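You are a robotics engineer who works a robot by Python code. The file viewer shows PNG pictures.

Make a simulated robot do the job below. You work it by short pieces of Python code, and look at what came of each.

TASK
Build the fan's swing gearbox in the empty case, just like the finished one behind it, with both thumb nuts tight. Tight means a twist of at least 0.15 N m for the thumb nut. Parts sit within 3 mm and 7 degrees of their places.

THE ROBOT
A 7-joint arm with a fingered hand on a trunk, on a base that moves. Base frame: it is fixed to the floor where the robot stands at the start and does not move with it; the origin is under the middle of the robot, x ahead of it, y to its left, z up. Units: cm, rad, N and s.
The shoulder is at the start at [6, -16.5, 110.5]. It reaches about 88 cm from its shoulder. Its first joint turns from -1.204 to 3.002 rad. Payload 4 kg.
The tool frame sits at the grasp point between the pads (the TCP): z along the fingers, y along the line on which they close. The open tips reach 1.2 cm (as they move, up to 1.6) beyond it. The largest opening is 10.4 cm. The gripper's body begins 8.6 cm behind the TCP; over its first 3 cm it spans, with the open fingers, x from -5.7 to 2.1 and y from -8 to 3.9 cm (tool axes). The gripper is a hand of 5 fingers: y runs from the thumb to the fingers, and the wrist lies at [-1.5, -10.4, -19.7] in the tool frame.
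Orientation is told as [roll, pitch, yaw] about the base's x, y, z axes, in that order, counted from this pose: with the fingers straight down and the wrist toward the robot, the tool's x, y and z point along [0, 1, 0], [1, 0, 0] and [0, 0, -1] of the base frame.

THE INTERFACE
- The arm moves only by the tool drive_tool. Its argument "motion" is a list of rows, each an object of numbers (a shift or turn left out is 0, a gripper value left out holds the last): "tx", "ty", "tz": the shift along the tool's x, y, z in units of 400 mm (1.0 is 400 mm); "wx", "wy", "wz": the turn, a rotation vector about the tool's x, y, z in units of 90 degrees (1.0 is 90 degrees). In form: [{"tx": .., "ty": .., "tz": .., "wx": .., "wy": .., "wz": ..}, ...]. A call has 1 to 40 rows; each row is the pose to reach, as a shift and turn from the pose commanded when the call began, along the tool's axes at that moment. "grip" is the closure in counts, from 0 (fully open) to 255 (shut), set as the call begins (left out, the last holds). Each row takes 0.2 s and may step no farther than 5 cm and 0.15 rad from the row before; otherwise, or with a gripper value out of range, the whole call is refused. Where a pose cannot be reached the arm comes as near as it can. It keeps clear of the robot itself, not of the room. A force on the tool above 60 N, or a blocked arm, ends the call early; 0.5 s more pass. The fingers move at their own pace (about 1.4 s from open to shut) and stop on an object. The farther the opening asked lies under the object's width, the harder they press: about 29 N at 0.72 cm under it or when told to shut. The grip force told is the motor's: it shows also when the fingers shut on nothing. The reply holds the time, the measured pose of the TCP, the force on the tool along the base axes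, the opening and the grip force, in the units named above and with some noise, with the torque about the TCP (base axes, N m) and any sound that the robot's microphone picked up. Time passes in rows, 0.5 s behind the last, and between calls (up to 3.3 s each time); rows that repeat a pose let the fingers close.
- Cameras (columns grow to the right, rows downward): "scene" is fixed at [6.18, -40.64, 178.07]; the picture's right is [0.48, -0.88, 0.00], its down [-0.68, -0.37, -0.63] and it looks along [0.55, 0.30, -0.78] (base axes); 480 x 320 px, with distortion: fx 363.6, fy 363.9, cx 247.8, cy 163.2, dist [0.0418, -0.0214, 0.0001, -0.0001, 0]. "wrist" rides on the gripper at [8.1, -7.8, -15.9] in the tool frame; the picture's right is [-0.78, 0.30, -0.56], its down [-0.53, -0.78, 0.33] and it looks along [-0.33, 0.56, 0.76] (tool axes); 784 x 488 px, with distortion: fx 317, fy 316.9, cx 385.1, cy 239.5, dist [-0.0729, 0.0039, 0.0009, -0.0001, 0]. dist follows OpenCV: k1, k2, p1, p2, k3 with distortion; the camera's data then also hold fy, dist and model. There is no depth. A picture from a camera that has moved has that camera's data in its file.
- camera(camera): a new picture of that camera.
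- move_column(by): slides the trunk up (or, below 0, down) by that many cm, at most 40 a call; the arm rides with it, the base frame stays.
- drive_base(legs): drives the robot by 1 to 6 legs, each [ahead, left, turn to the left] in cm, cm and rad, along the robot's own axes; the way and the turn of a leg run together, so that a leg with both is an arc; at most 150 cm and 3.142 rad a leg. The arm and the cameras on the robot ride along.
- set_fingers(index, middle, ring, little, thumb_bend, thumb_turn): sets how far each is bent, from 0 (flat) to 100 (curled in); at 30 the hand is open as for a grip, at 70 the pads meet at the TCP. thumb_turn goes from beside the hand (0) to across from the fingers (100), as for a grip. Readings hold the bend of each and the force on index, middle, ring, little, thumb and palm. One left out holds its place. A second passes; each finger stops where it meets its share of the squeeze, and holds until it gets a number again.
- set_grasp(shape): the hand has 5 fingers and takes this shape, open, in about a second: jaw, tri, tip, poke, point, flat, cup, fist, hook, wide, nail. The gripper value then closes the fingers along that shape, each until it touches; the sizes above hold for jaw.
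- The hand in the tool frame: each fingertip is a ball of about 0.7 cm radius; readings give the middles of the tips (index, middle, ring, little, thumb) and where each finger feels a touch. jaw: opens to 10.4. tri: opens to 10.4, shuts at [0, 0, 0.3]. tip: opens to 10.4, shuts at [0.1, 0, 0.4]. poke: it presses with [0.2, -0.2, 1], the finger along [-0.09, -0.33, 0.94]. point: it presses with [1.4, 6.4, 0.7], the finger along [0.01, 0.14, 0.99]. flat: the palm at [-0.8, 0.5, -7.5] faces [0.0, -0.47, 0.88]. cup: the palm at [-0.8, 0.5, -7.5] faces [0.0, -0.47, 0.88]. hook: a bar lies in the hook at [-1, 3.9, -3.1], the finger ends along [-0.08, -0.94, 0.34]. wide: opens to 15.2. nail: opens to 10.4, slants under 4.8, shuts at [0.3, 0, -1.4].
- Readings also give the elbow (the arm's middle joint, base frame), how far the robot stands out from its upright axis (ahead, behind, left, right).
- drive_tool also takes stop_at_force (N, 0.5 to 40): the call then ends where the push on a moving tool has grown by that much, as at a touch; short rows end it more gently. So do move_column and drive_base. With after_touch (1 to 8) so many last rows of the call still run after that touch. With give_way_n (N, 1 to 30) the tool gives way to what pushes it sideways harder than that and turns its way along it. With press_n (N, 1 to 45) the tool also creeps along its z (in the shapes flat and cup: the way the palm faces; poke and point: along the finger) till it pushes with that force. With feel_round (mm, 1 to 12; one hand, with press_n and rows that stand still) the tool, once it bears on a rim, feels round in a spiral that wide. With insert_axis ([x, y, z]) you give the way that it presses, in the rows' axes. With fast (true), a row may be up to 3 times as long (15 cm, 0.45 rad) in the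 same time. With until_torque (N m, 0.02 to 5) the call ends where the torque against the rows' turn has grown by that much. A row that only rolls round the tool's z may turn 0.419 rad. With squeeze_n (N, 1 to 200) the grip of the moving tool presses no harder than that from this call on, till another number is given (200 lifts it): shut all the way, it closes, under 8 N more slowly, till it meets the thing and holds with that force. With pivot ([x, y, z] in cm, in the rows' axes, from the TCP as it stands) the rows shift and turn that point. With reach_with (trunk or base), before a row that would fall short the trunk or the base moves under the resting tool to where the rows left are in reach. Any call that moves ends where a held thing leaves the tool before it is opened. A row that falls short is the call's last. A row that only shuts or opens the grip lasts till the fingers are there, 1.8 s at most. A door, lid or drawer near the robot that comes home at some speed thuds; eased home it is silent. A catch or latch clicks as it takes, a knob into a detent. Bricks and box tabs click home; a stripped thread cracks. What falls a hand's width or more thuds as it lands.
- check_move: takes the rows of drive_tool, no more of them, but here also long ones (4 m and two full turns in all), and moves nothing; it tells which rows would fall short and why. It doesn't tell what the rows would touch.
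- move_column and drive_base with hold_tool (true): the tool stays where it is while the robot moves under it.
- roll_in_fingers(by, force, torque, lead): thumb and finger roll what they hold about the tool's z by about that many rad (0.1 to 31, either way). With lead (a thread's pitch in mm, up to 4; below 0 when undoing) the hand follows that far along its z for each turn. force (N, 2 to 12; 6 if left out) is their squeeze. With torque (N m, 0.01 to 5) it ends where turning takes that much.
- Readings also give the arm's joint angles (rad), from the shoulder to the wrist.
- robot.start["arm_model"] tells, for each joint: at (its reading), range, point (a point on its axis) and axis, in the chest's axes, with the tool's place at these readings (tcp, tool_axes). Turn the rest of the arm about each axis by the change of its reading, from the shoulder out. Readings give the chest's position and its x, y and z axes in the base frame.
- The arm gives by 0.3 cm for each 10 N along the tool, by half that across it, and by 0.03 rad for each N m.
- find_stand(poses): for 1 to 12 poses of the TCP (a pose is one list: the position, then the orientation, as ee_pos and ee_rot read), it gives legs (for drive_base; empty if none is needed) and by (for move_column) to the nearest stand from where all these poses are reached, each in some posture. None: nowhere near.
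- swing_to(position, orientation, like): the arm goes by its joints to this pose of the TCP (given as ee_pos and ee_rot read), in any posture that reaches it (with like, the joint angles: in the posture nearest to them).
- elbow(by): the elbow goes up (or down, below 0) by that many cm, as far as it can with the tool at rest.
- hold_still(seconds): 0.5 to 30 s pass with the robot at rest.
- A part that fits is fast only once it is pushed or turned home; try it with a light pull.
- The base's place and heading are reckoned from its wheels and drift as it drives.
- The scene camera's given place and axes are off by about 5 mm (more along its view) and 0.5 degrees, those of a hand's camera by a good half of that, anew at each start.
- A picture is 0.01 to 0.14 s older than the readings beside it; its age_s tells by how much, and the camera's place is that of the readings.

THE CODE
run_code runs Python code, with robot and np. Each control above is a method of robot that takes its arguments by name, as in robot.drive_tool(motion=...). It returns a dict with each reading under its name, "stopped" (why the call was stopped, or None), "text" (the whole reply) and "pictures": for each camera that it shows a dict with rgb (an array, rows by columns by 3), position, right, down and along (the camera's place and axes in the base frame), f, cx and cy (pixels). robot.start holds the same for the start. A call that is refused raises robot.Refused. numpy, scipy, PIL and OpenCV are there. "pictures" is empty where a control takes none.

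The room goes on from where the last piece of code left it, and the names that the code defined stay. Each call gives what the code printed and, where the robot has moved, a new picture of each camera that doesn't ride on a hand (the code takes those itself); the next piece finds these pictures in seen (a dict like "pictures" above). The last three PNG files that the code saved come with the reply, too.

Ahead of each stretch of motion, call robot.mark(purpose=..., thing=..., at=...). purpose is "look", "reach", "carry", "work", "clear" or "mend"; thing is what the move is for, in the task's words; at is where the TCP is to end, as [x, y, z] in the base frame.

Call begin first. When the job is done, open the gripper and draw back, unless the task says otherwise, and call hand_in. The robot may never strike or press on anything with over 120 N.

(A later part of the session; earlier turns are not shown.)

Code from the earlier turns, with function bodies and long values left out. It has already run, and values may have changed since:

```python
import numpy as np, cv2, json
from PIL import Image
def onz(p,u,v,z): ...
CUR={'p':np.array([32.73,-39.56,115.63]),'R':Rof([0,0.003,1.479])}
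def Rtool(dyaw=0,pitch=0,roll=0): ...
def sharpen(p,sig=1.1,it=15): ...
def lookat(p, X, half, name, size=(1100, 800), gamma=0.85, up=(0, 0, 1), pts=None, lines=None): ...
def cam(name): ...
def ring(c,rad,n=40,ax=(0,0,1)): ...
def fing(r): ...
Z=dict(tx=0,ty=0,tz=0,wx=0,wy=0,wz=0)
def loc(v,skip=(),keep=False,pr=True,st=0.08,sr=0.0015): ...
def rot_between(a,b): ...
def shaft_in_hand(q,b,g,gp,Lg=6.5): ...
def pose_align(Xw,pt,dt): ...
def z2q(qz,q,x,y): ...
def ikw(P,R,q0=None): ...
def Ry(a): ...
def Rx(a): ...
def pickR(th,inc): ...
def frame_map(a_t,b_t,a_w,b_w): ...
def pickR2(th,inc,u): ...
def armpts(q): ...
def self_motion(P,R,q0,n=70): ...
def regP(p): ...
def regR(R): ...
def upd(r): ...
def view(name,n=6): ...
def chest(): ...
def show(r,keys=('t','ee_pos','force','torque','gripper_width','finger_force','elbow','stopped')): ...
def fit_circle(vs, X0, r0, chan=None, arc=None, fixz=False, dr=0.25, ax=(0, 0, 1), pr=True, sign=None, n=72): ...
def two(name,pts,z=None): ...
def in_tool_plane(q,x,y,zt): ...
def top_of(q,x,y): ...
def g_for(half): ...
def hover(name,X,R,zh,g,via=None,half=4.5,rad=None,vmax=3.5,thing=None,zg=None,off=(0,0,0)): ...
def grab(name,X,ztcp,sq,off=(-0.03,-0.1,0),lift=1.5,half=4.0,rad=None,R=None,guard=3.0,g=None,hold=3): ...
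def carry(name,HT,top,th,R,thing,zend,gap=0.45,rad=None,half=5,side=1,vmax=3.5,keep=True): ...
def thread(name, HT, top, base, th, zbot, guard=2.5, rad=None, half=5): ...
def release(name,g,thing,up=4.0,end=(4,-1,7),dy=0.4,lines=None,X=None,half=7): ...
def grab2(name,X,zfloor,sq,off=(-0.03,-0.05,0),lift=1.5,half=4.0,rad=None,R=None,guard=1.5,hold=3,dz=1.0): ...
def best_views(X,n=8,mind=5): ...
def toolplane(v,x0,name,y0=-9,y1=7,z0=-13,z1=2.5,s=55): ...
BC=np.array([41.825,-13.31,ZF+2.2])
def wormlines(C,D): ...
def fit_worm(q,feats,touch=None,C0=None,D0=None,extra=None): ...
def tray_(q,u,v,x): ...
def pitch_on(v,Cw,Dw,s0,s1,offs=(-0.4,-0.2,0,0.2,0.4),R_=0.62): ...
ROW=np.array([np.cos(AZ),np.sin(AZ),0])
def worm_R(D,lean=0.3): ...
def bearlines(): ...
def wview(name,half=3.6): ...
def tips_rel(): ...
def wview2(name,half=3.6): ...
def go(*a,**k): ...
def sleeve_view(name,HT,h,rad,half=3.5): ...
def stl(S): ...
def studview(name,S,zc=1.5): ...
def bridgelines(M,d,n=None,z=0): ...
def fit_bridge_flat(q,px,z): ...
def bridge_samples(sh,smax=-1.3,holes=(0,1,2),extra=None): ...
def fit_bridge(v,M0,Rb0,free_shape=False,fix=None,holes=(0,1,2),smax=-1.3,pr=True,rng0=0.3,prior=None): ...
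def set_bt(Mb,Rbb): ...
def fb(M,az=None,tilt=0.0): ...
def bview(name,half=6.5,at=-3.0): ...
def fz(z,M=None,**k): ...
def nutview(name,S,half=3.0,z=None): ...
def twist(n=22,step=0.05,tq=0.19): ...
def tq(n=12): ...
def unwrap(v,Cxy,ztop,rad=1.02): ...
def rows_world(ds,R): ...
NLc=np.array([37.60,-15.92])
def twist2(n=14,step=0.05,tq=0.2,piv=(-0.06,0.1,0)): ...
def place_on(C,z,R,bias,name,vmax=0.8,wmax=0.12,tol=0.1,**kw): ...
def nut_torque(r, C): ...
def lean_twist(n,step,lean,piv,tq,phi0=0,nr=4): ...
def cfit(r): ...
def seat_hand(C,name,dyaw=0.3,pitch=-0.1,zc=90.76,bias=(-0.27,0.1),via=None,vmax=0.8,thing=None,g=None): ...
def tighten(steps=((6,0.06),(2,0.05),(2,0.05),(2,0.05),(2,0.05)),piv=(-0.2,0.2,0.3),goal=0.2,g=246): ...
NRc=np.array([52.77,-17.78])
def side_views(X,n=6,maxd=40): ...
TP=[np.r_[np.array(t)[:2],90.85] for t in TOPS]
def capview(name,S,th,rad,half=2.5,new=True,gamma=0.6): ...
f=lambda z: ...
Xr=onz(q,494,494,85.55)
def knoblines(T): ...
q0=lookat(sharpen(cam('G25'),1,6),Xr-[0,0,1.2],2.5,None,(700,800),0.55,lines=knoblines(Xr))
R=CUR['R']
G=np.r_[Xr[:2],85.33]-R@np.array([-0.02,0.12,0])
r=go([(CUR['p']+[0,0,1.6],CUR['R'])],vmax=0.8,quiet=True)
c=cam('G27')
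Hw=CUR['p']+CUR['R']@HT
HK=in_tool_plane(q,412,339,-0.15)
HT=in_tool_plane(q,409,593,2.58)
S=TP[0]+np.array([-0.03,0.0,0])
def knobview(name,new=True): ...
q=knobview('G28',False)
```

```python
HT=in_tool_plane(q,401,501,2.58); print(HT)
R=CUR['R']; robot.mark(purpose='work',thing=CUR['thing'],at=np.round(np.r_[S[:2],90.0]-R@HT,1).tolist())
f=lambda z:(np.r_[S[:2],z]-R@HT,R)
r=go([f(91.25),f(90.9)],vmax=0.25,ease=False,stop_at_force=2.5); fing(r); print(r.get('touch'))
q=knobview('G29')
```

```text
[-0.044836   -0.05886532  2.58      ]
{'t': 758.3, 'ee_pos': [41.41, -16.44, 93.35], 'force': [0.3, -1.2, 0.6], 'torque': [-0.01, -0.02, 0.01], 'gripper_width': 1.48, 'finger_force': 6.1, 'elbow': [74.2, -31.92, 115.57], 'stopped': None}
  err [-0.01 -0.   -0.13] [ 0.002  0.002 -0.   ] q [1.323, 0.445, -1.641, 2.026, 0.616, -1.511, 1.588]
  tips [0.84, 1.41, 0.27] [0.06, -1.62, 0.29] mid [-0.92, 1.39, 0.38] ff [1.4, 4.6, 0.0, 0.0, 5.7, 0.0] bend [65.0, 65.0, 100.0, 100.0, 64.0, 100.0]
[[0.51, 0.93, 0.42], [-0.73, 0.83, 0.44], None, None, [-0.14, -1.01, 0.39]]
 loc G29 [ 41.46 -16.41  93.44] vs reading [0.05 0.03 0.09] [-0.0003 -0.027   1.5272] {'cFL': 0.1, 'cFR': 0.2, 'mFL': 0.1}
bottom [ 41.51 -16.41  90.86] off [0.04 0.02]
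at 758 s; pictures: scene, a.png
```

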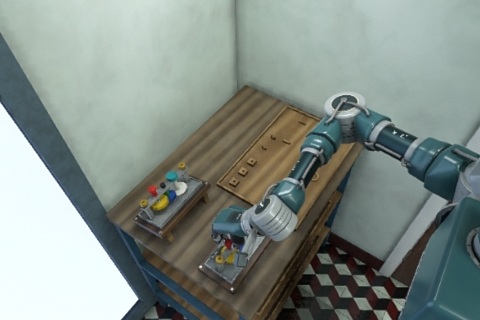

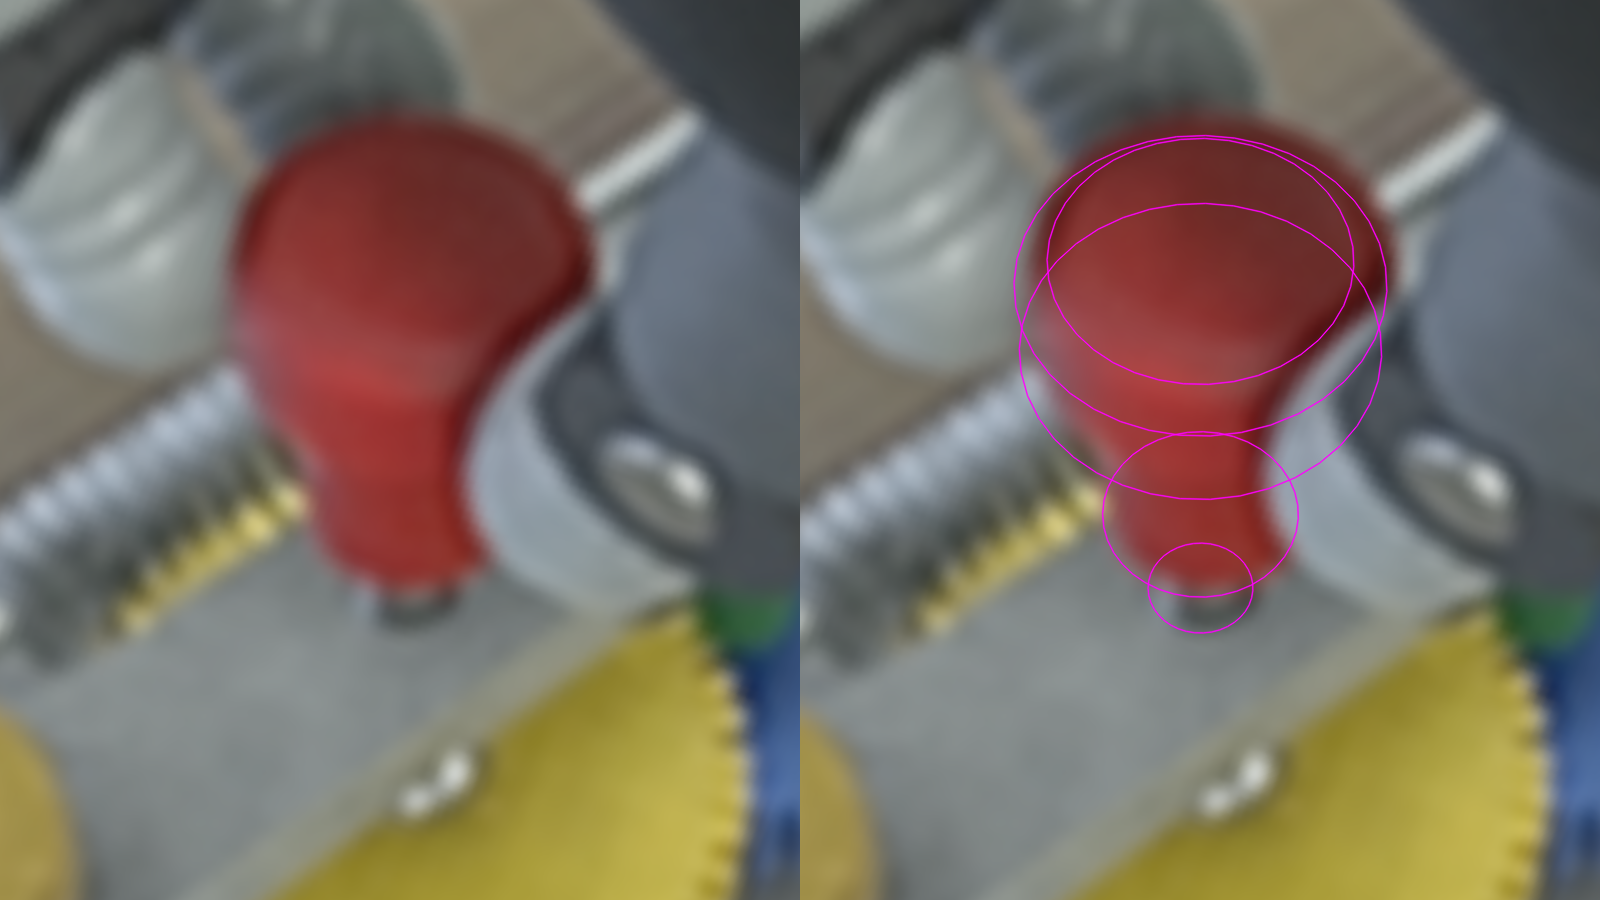

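```python
S=TP[0]+np.array([-0.02,0.0,0])
r=go([f(90.7),f(89.8)],vmax=0.15,ease=False,stop_at_force=4.5,squeeze_n=8); fing(r); print(r.get('touch'))
q=knobview('G30')
```

```text
{'t': 760.4, 'ee_pos': [41.43, -16.29, 92.47], 'force': [-1.0, -0.5, 2.5], 'torque': [-0.06, -0.02, -0.01], 'gripper_width': 1.39, 'finger_force': 7.9, 'elbow': [73.88, -32.06, 114.92], 'stopped': None}
  !! heard: snap
  err [-0.    0.15  0.09] [ 0.002  0.002 -0.   ] q [1.306, 0.442, -1.649, 2.014, 0.595, -1.499, 1.59]
  tips [0.9, 1.21, 0.29] [0.06, -1.62, 0.29] mid [-0.84, 1.33, 0.29] ff [2.5, 6.1, 0.0, 0.0, 9.1, 0.0] bend [66.0, 66.0, 100.0, 100.0, 65.0, 100.0]
[[0.61, 0.94, 0.39], [-0.74, 0.92, 0.42], None, None, [-0.09, -0.99, 0.34]]
 loc G30 [ 41.35 -16.37  92.57] vs reading [-0.08 -0.08  0.1 ] [ 0.     -0.0283  1.5271] {'cFL': 0.1, 'cFR': 0.1, 'mFL': 0.1}
bottom [ 41.39 -16.36  89.99] off [-0.09  0.07]
at 760 s; pictures: scene, a.png
```

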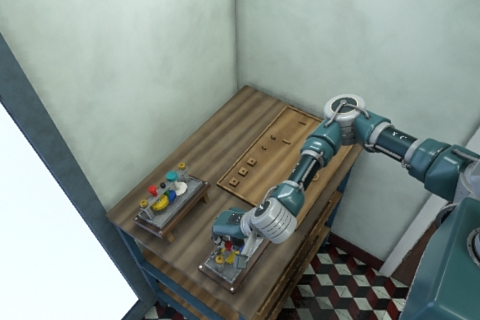

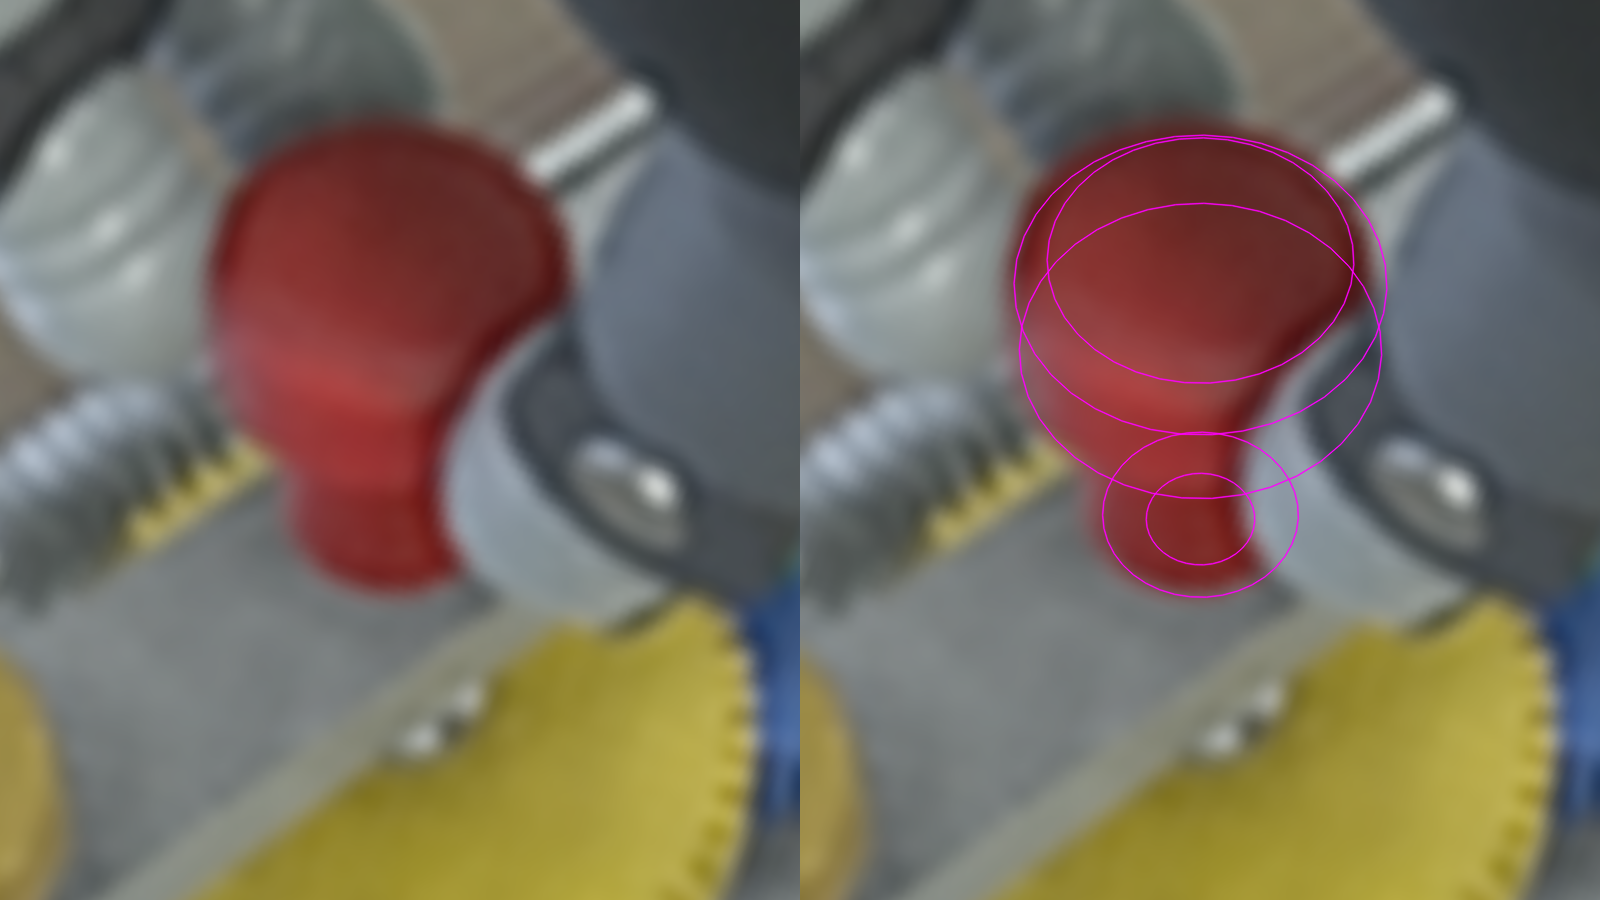

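```python
Pend=np.array([56.5,-21.0,98.0]); Rend=Rtool(0.1,-0.25)
way=[(CUR['p']+[0,0,3.0],CUR['R']),(CUR['p']+[3,-1.2,5.0],Rtool(0.06,-0.06)),(Pend,Rend)]
go(way,vmax=2.8,check=True)
robot.mark(purpose='clear',thing='the red knob',at=Pend.tolist())
r=robot.drive_tool(motion=[Z]*2,grip=g_for(2.6)); upd(r); show(r)
r=go(way,vmax=2.8,grip=0); fing(r)
p=view('G31',16); loc('G31'); c=cam('G31')
q=lookat(sharpen(c,1,6),[45.2,-16.8,88.3],11.5,'a.png',(1500,1000),0.85)
q=lookat(sharpen(c,1,6),[48.3,7.0,91.5],11.5,'b.png',(1500,1000),0.85)
```

```text
9 every row is in reach
fingertips at the last pose, as now bent (base frame): [[55.6, -19.8, 97.9], [57.4, -19.7, 97.9], [59.0, -23.1, 104.0], [60.2, -23.3, 104.6], [56.5, -22.6, 97.1]]
{'t': 762.0, 'ee_pos': [41.47, -16.31, 92.58], 'force': [0.5, -0.2, 0.4], 'torque': [0.01, -0.02, 0.01], 'gripper_width': 3.9, 'finger_force': 0.0, 'elbow': [73.91, -31.92, 114.69], 'stopped': None}
{'t': 764.3, 'ee_pos': [56.51, -21.09, 97.97], 'force': [-0.7, 0.6, 0.7], 'torque': [-0.01, 0.03, -0.03], 'gripper_width': 9.89, 'finger_force': 0.1, 'elbow': [88.21, -45.41, 118.28], 'stopped': None}
  err [ 0.01 -0.09 -0.03] [0.006 0.    0.003] q [1.299, 1.04, -1.67, 2.447, 0.318, -1.318, 1.501]
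  tips [0.93, 5.79, 0.27] [0.01, -5.97, 0.08] mid [-0.77, 5.91, 0.4] ff [0.1, 0.0, 0.0, 0.0, 0.0, 0.0] bend [31.0, 30.0, 95.0, 96.0, 16.0, 97.0]
 loc G31 [ 56.41 -21.16  97.91] vs reading [-0.1  -0.07 -0.06] [ 0.0016 -0.2529  1.5825] {'cFL': 0.1, 'cFR': 0.1, 'mFR': 0.2}
at 764 s; pictures: scene, a.png, b.png
```

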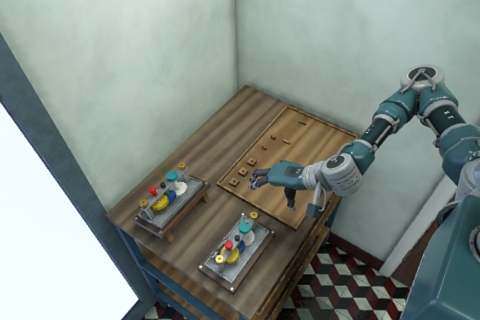

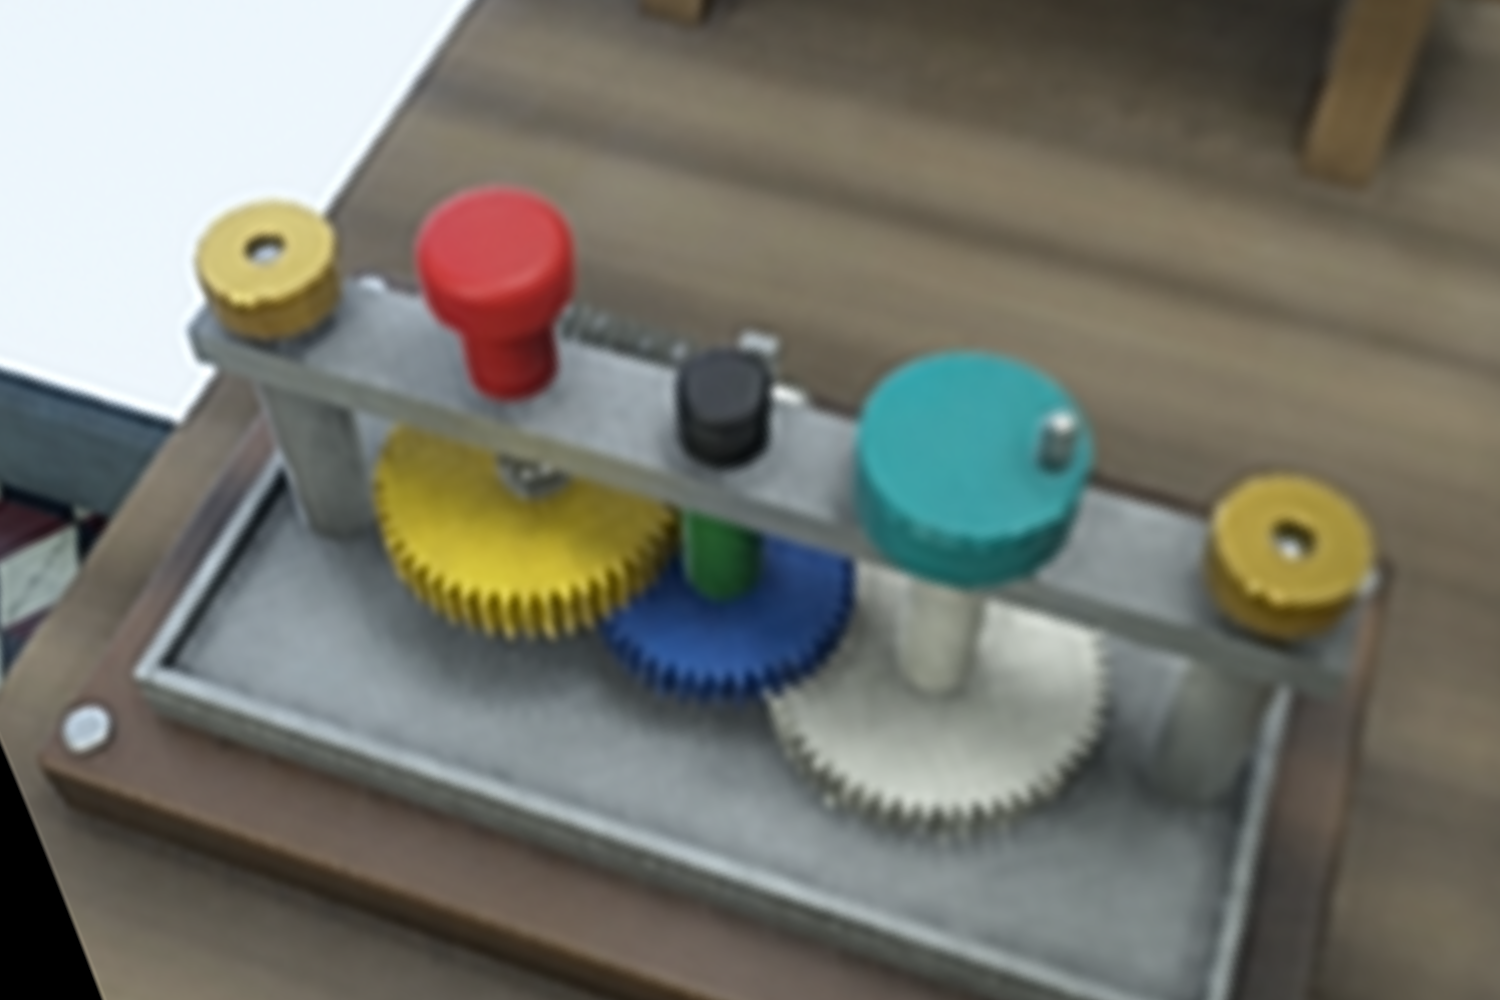

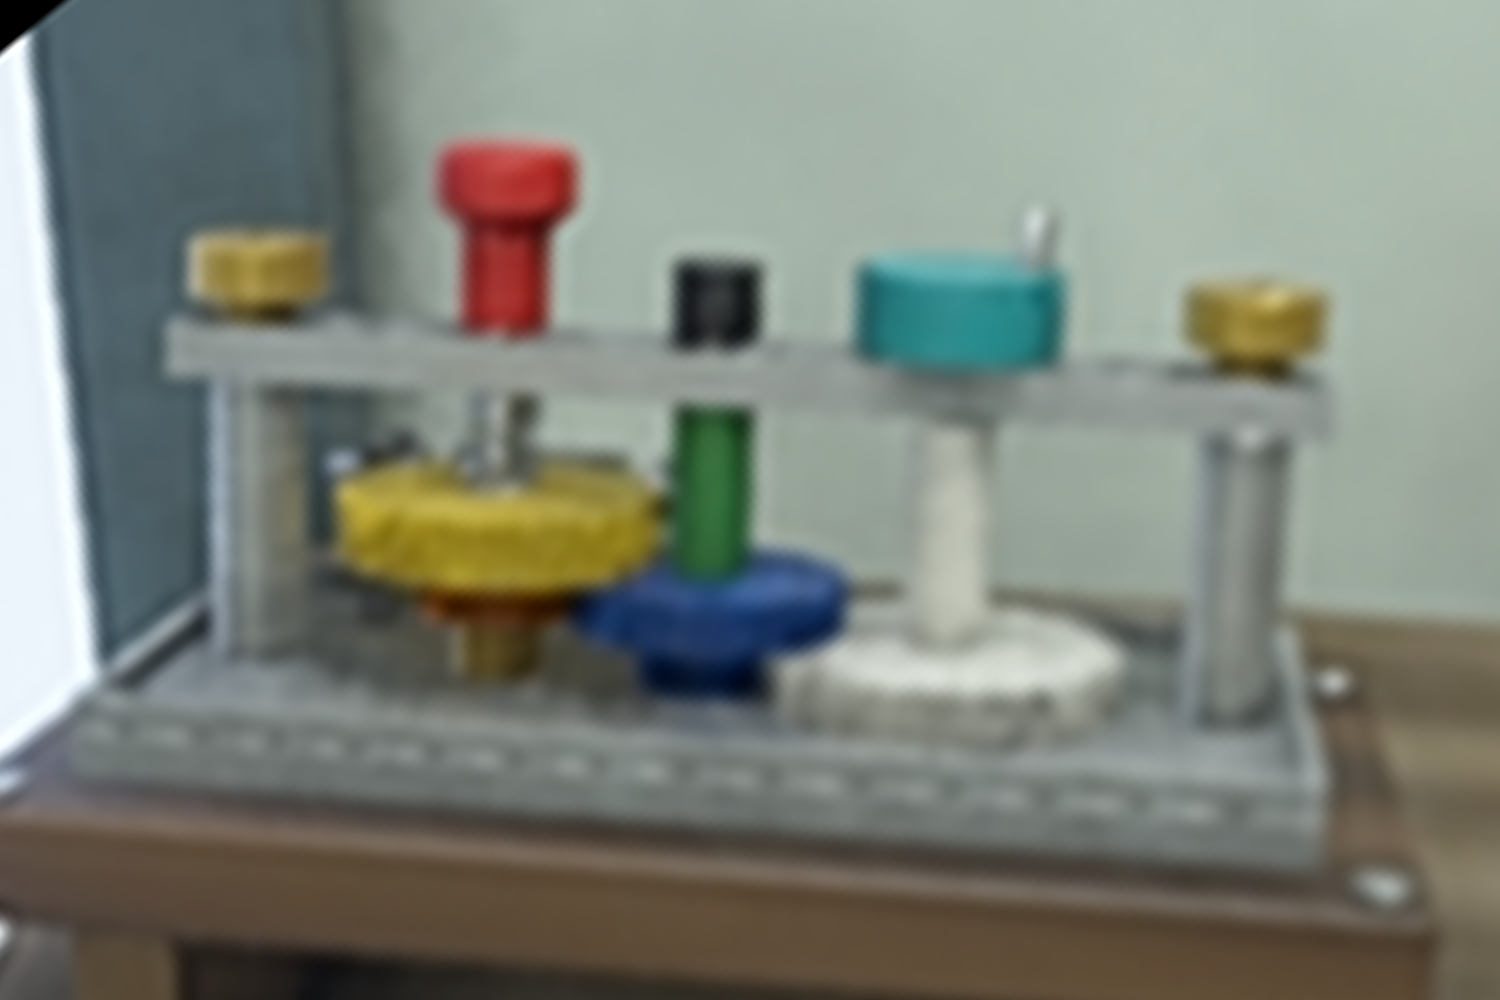

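```python
c=sharpen(cam('G31'),1,6)
L=knoblines(np.r_[TP[0][:2],92.75])+[ring(np.r_[TP[1][:2],91.15],0.65),ring(np.r_[TP[1][:2],90.03],0.65),ring(np.r_[TP[2][:2],91.28],1.58),ring(np.r_[TP[2][:2],90.01],1.58)]
for C in (NLc,NRc): L+=[ring(np.r_[C,91.15],1.02),ring(np.r_[C,90.35],1.02)]
q=lookat(c,[45.2,-16.8,90.6],9.8,'a.png',(1700,800),0.85,lines=L)
try:
    WL=wormlines(BC,ROW)
    ims=[lookat(sharpen(cam(v),1,6),np.array(BC,float),5.5,None,(850,550),0.8,lines=WL)['drawn'] for v in ('G23','G31')]
    Image.fromarray(np.hstack(ims)).save('b.png')
except Exception as e: print(e)
s=robot.camera(camera='scene')['pictures']['scene']['rgb']
Image.fromarray(np.asarray(s).astype(np.uint8)[80:310,100:380]).resize((1400,1150),Image.BICUBIC).save('c.png')
```

```text
at 764 s; pictures: a.png, b.png, c.png
```

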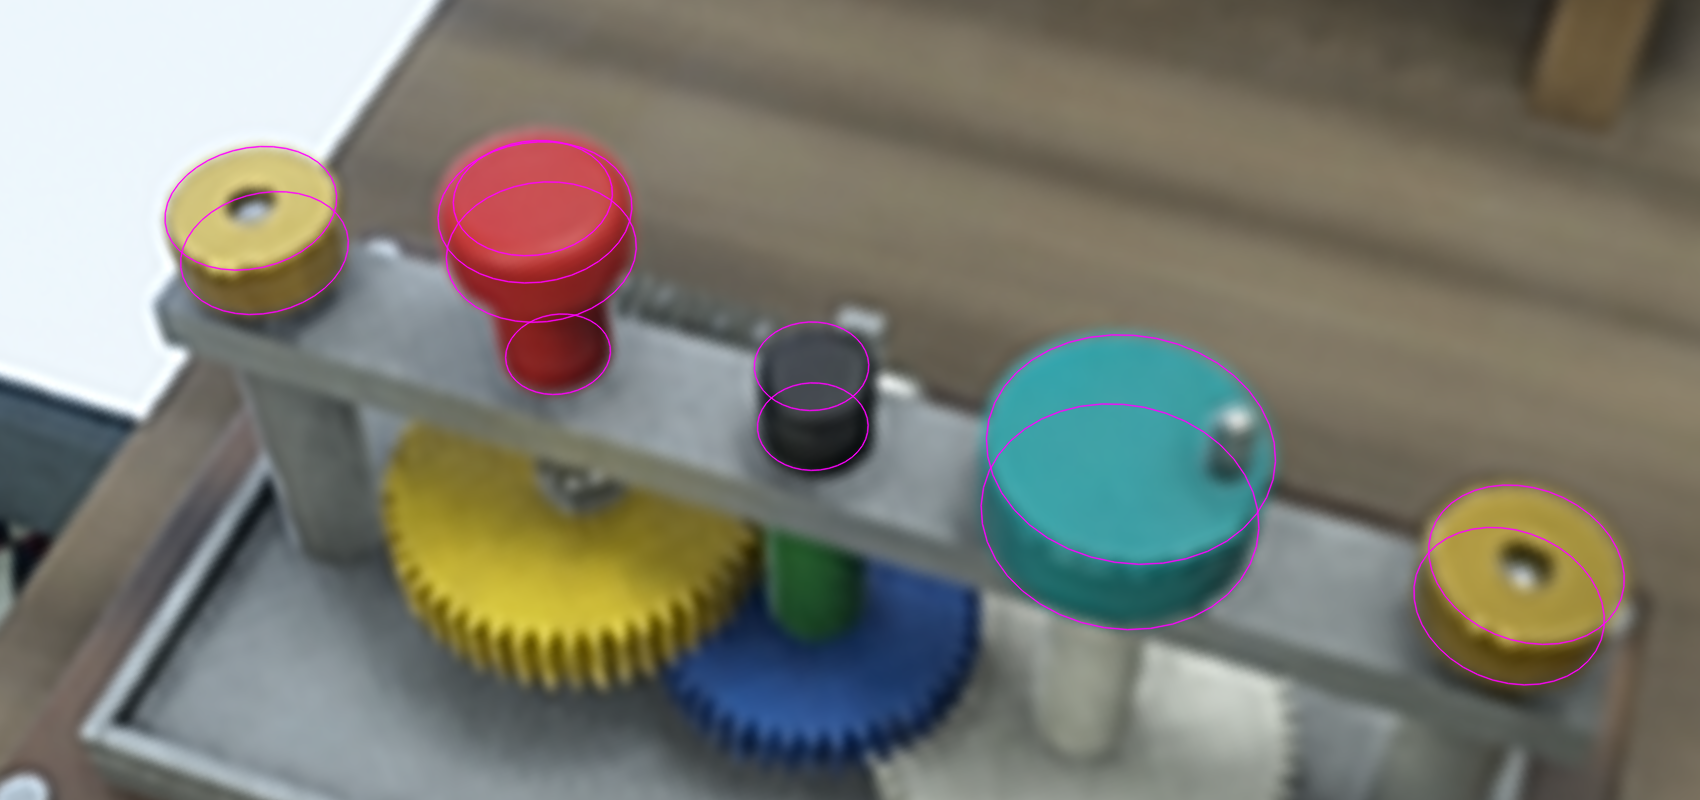

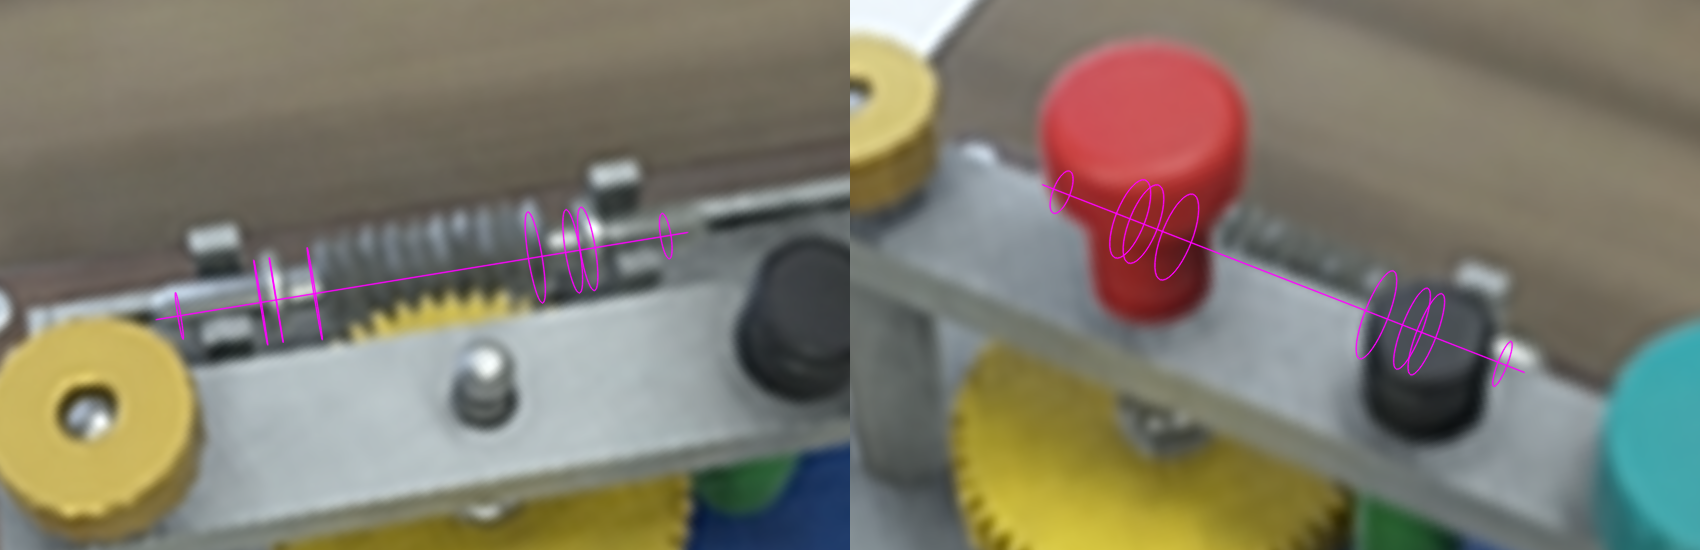

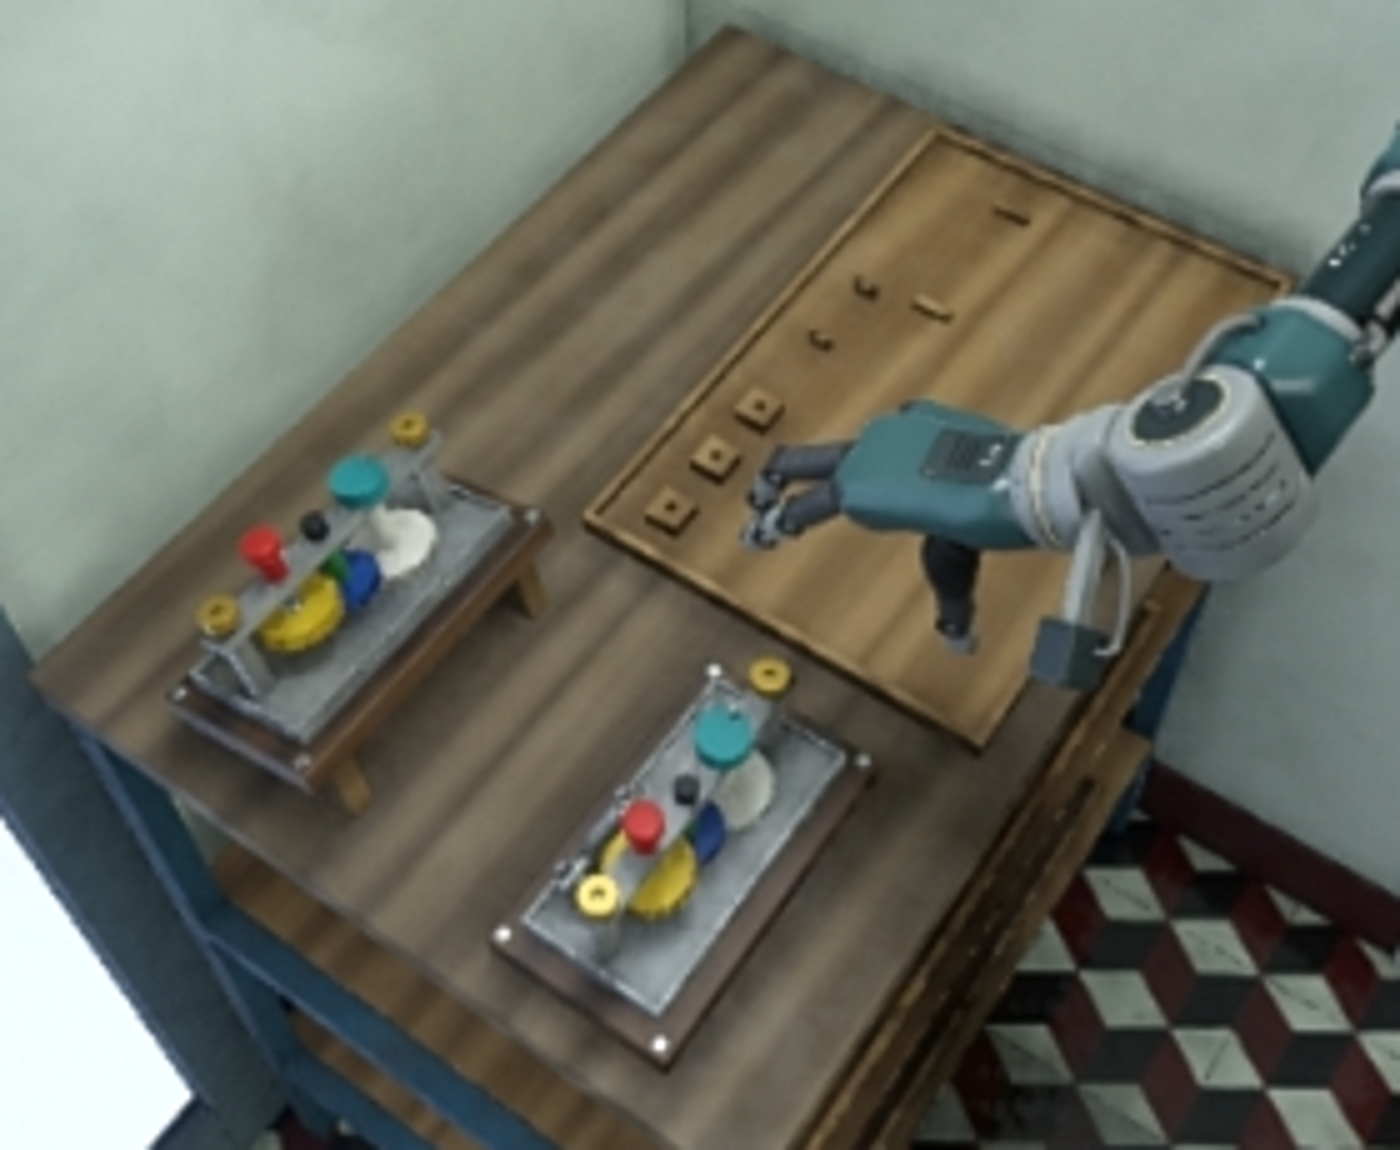

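```python
Image.fromarray(np.vstack([unwrap(n,NRc,91.15) for n in ['F9','F11','F13','G25','G26','G31']])).save('a.png')
Image.fromarray(np.vstack([unwrap(n,NLc,91.15) for n in ['E35','E37','G15','G30','F12','G23']])).save('b.png')
```

```text
at 764 s; pictures: a.png, b.png
```

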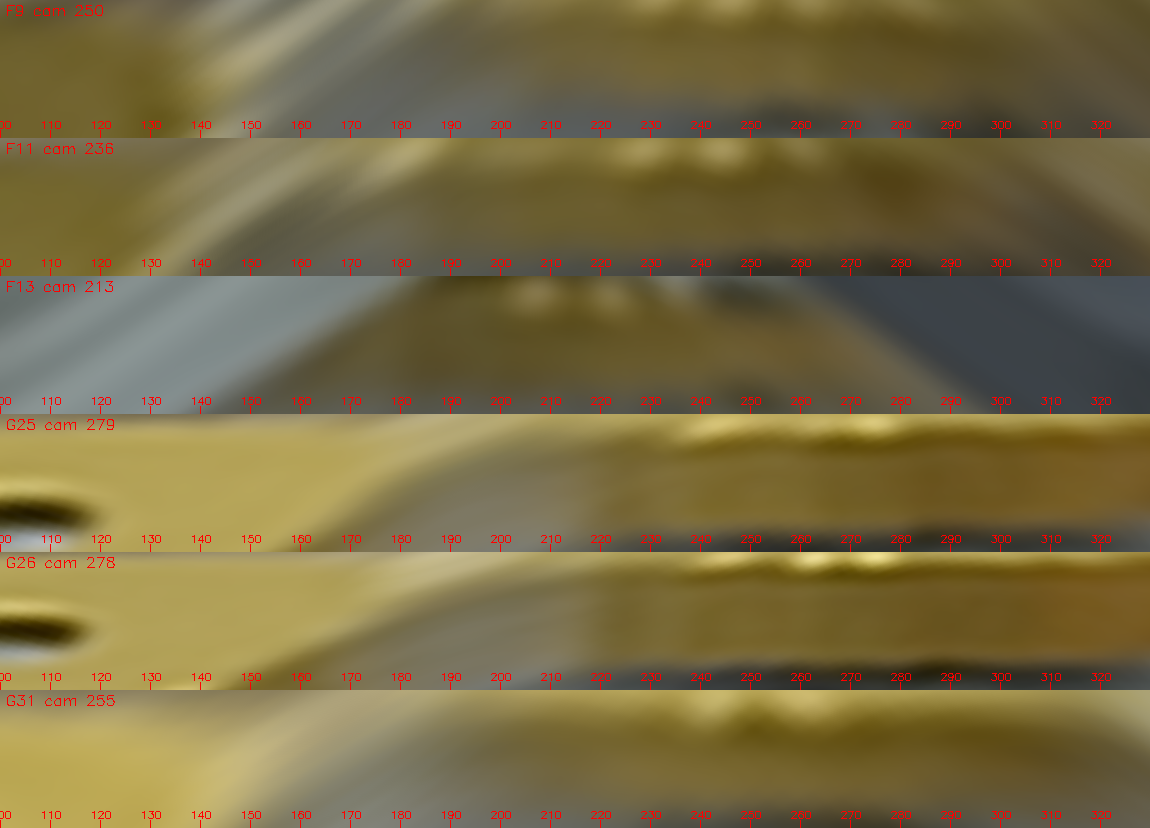

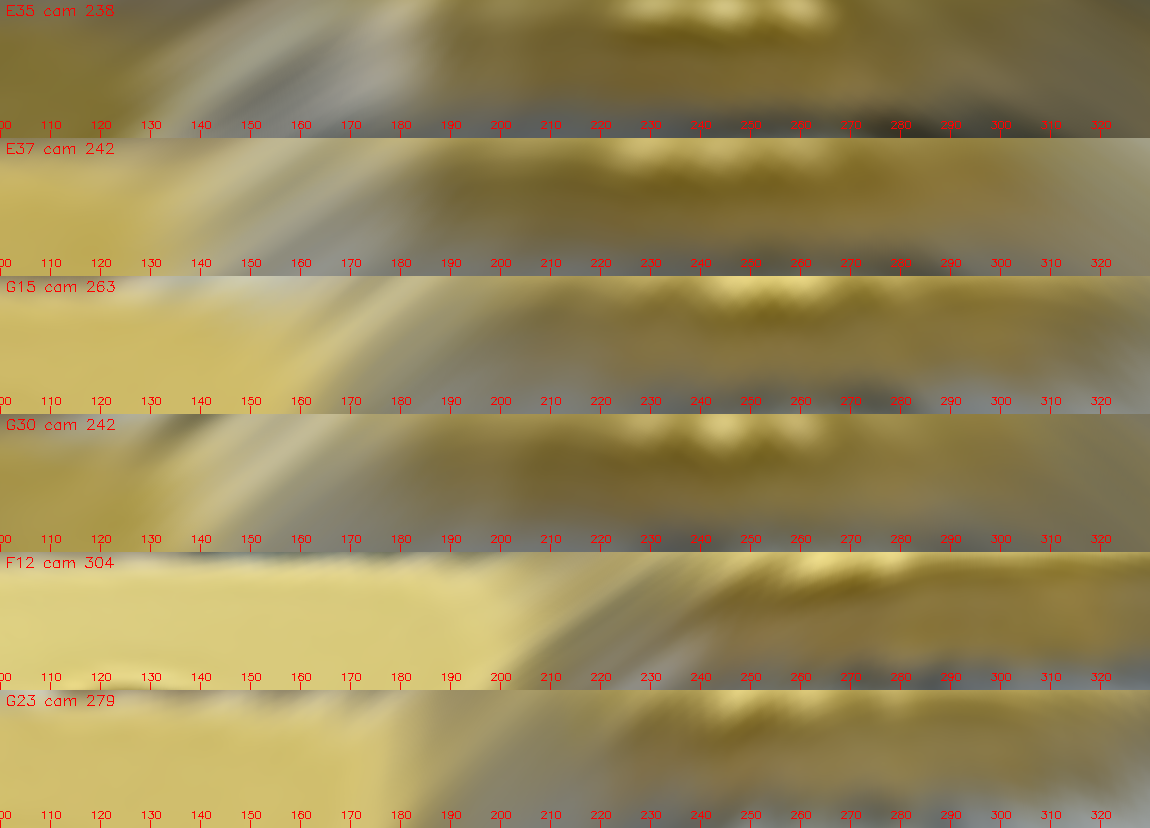

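Request:
hand_in()

```text
Handed in.
```

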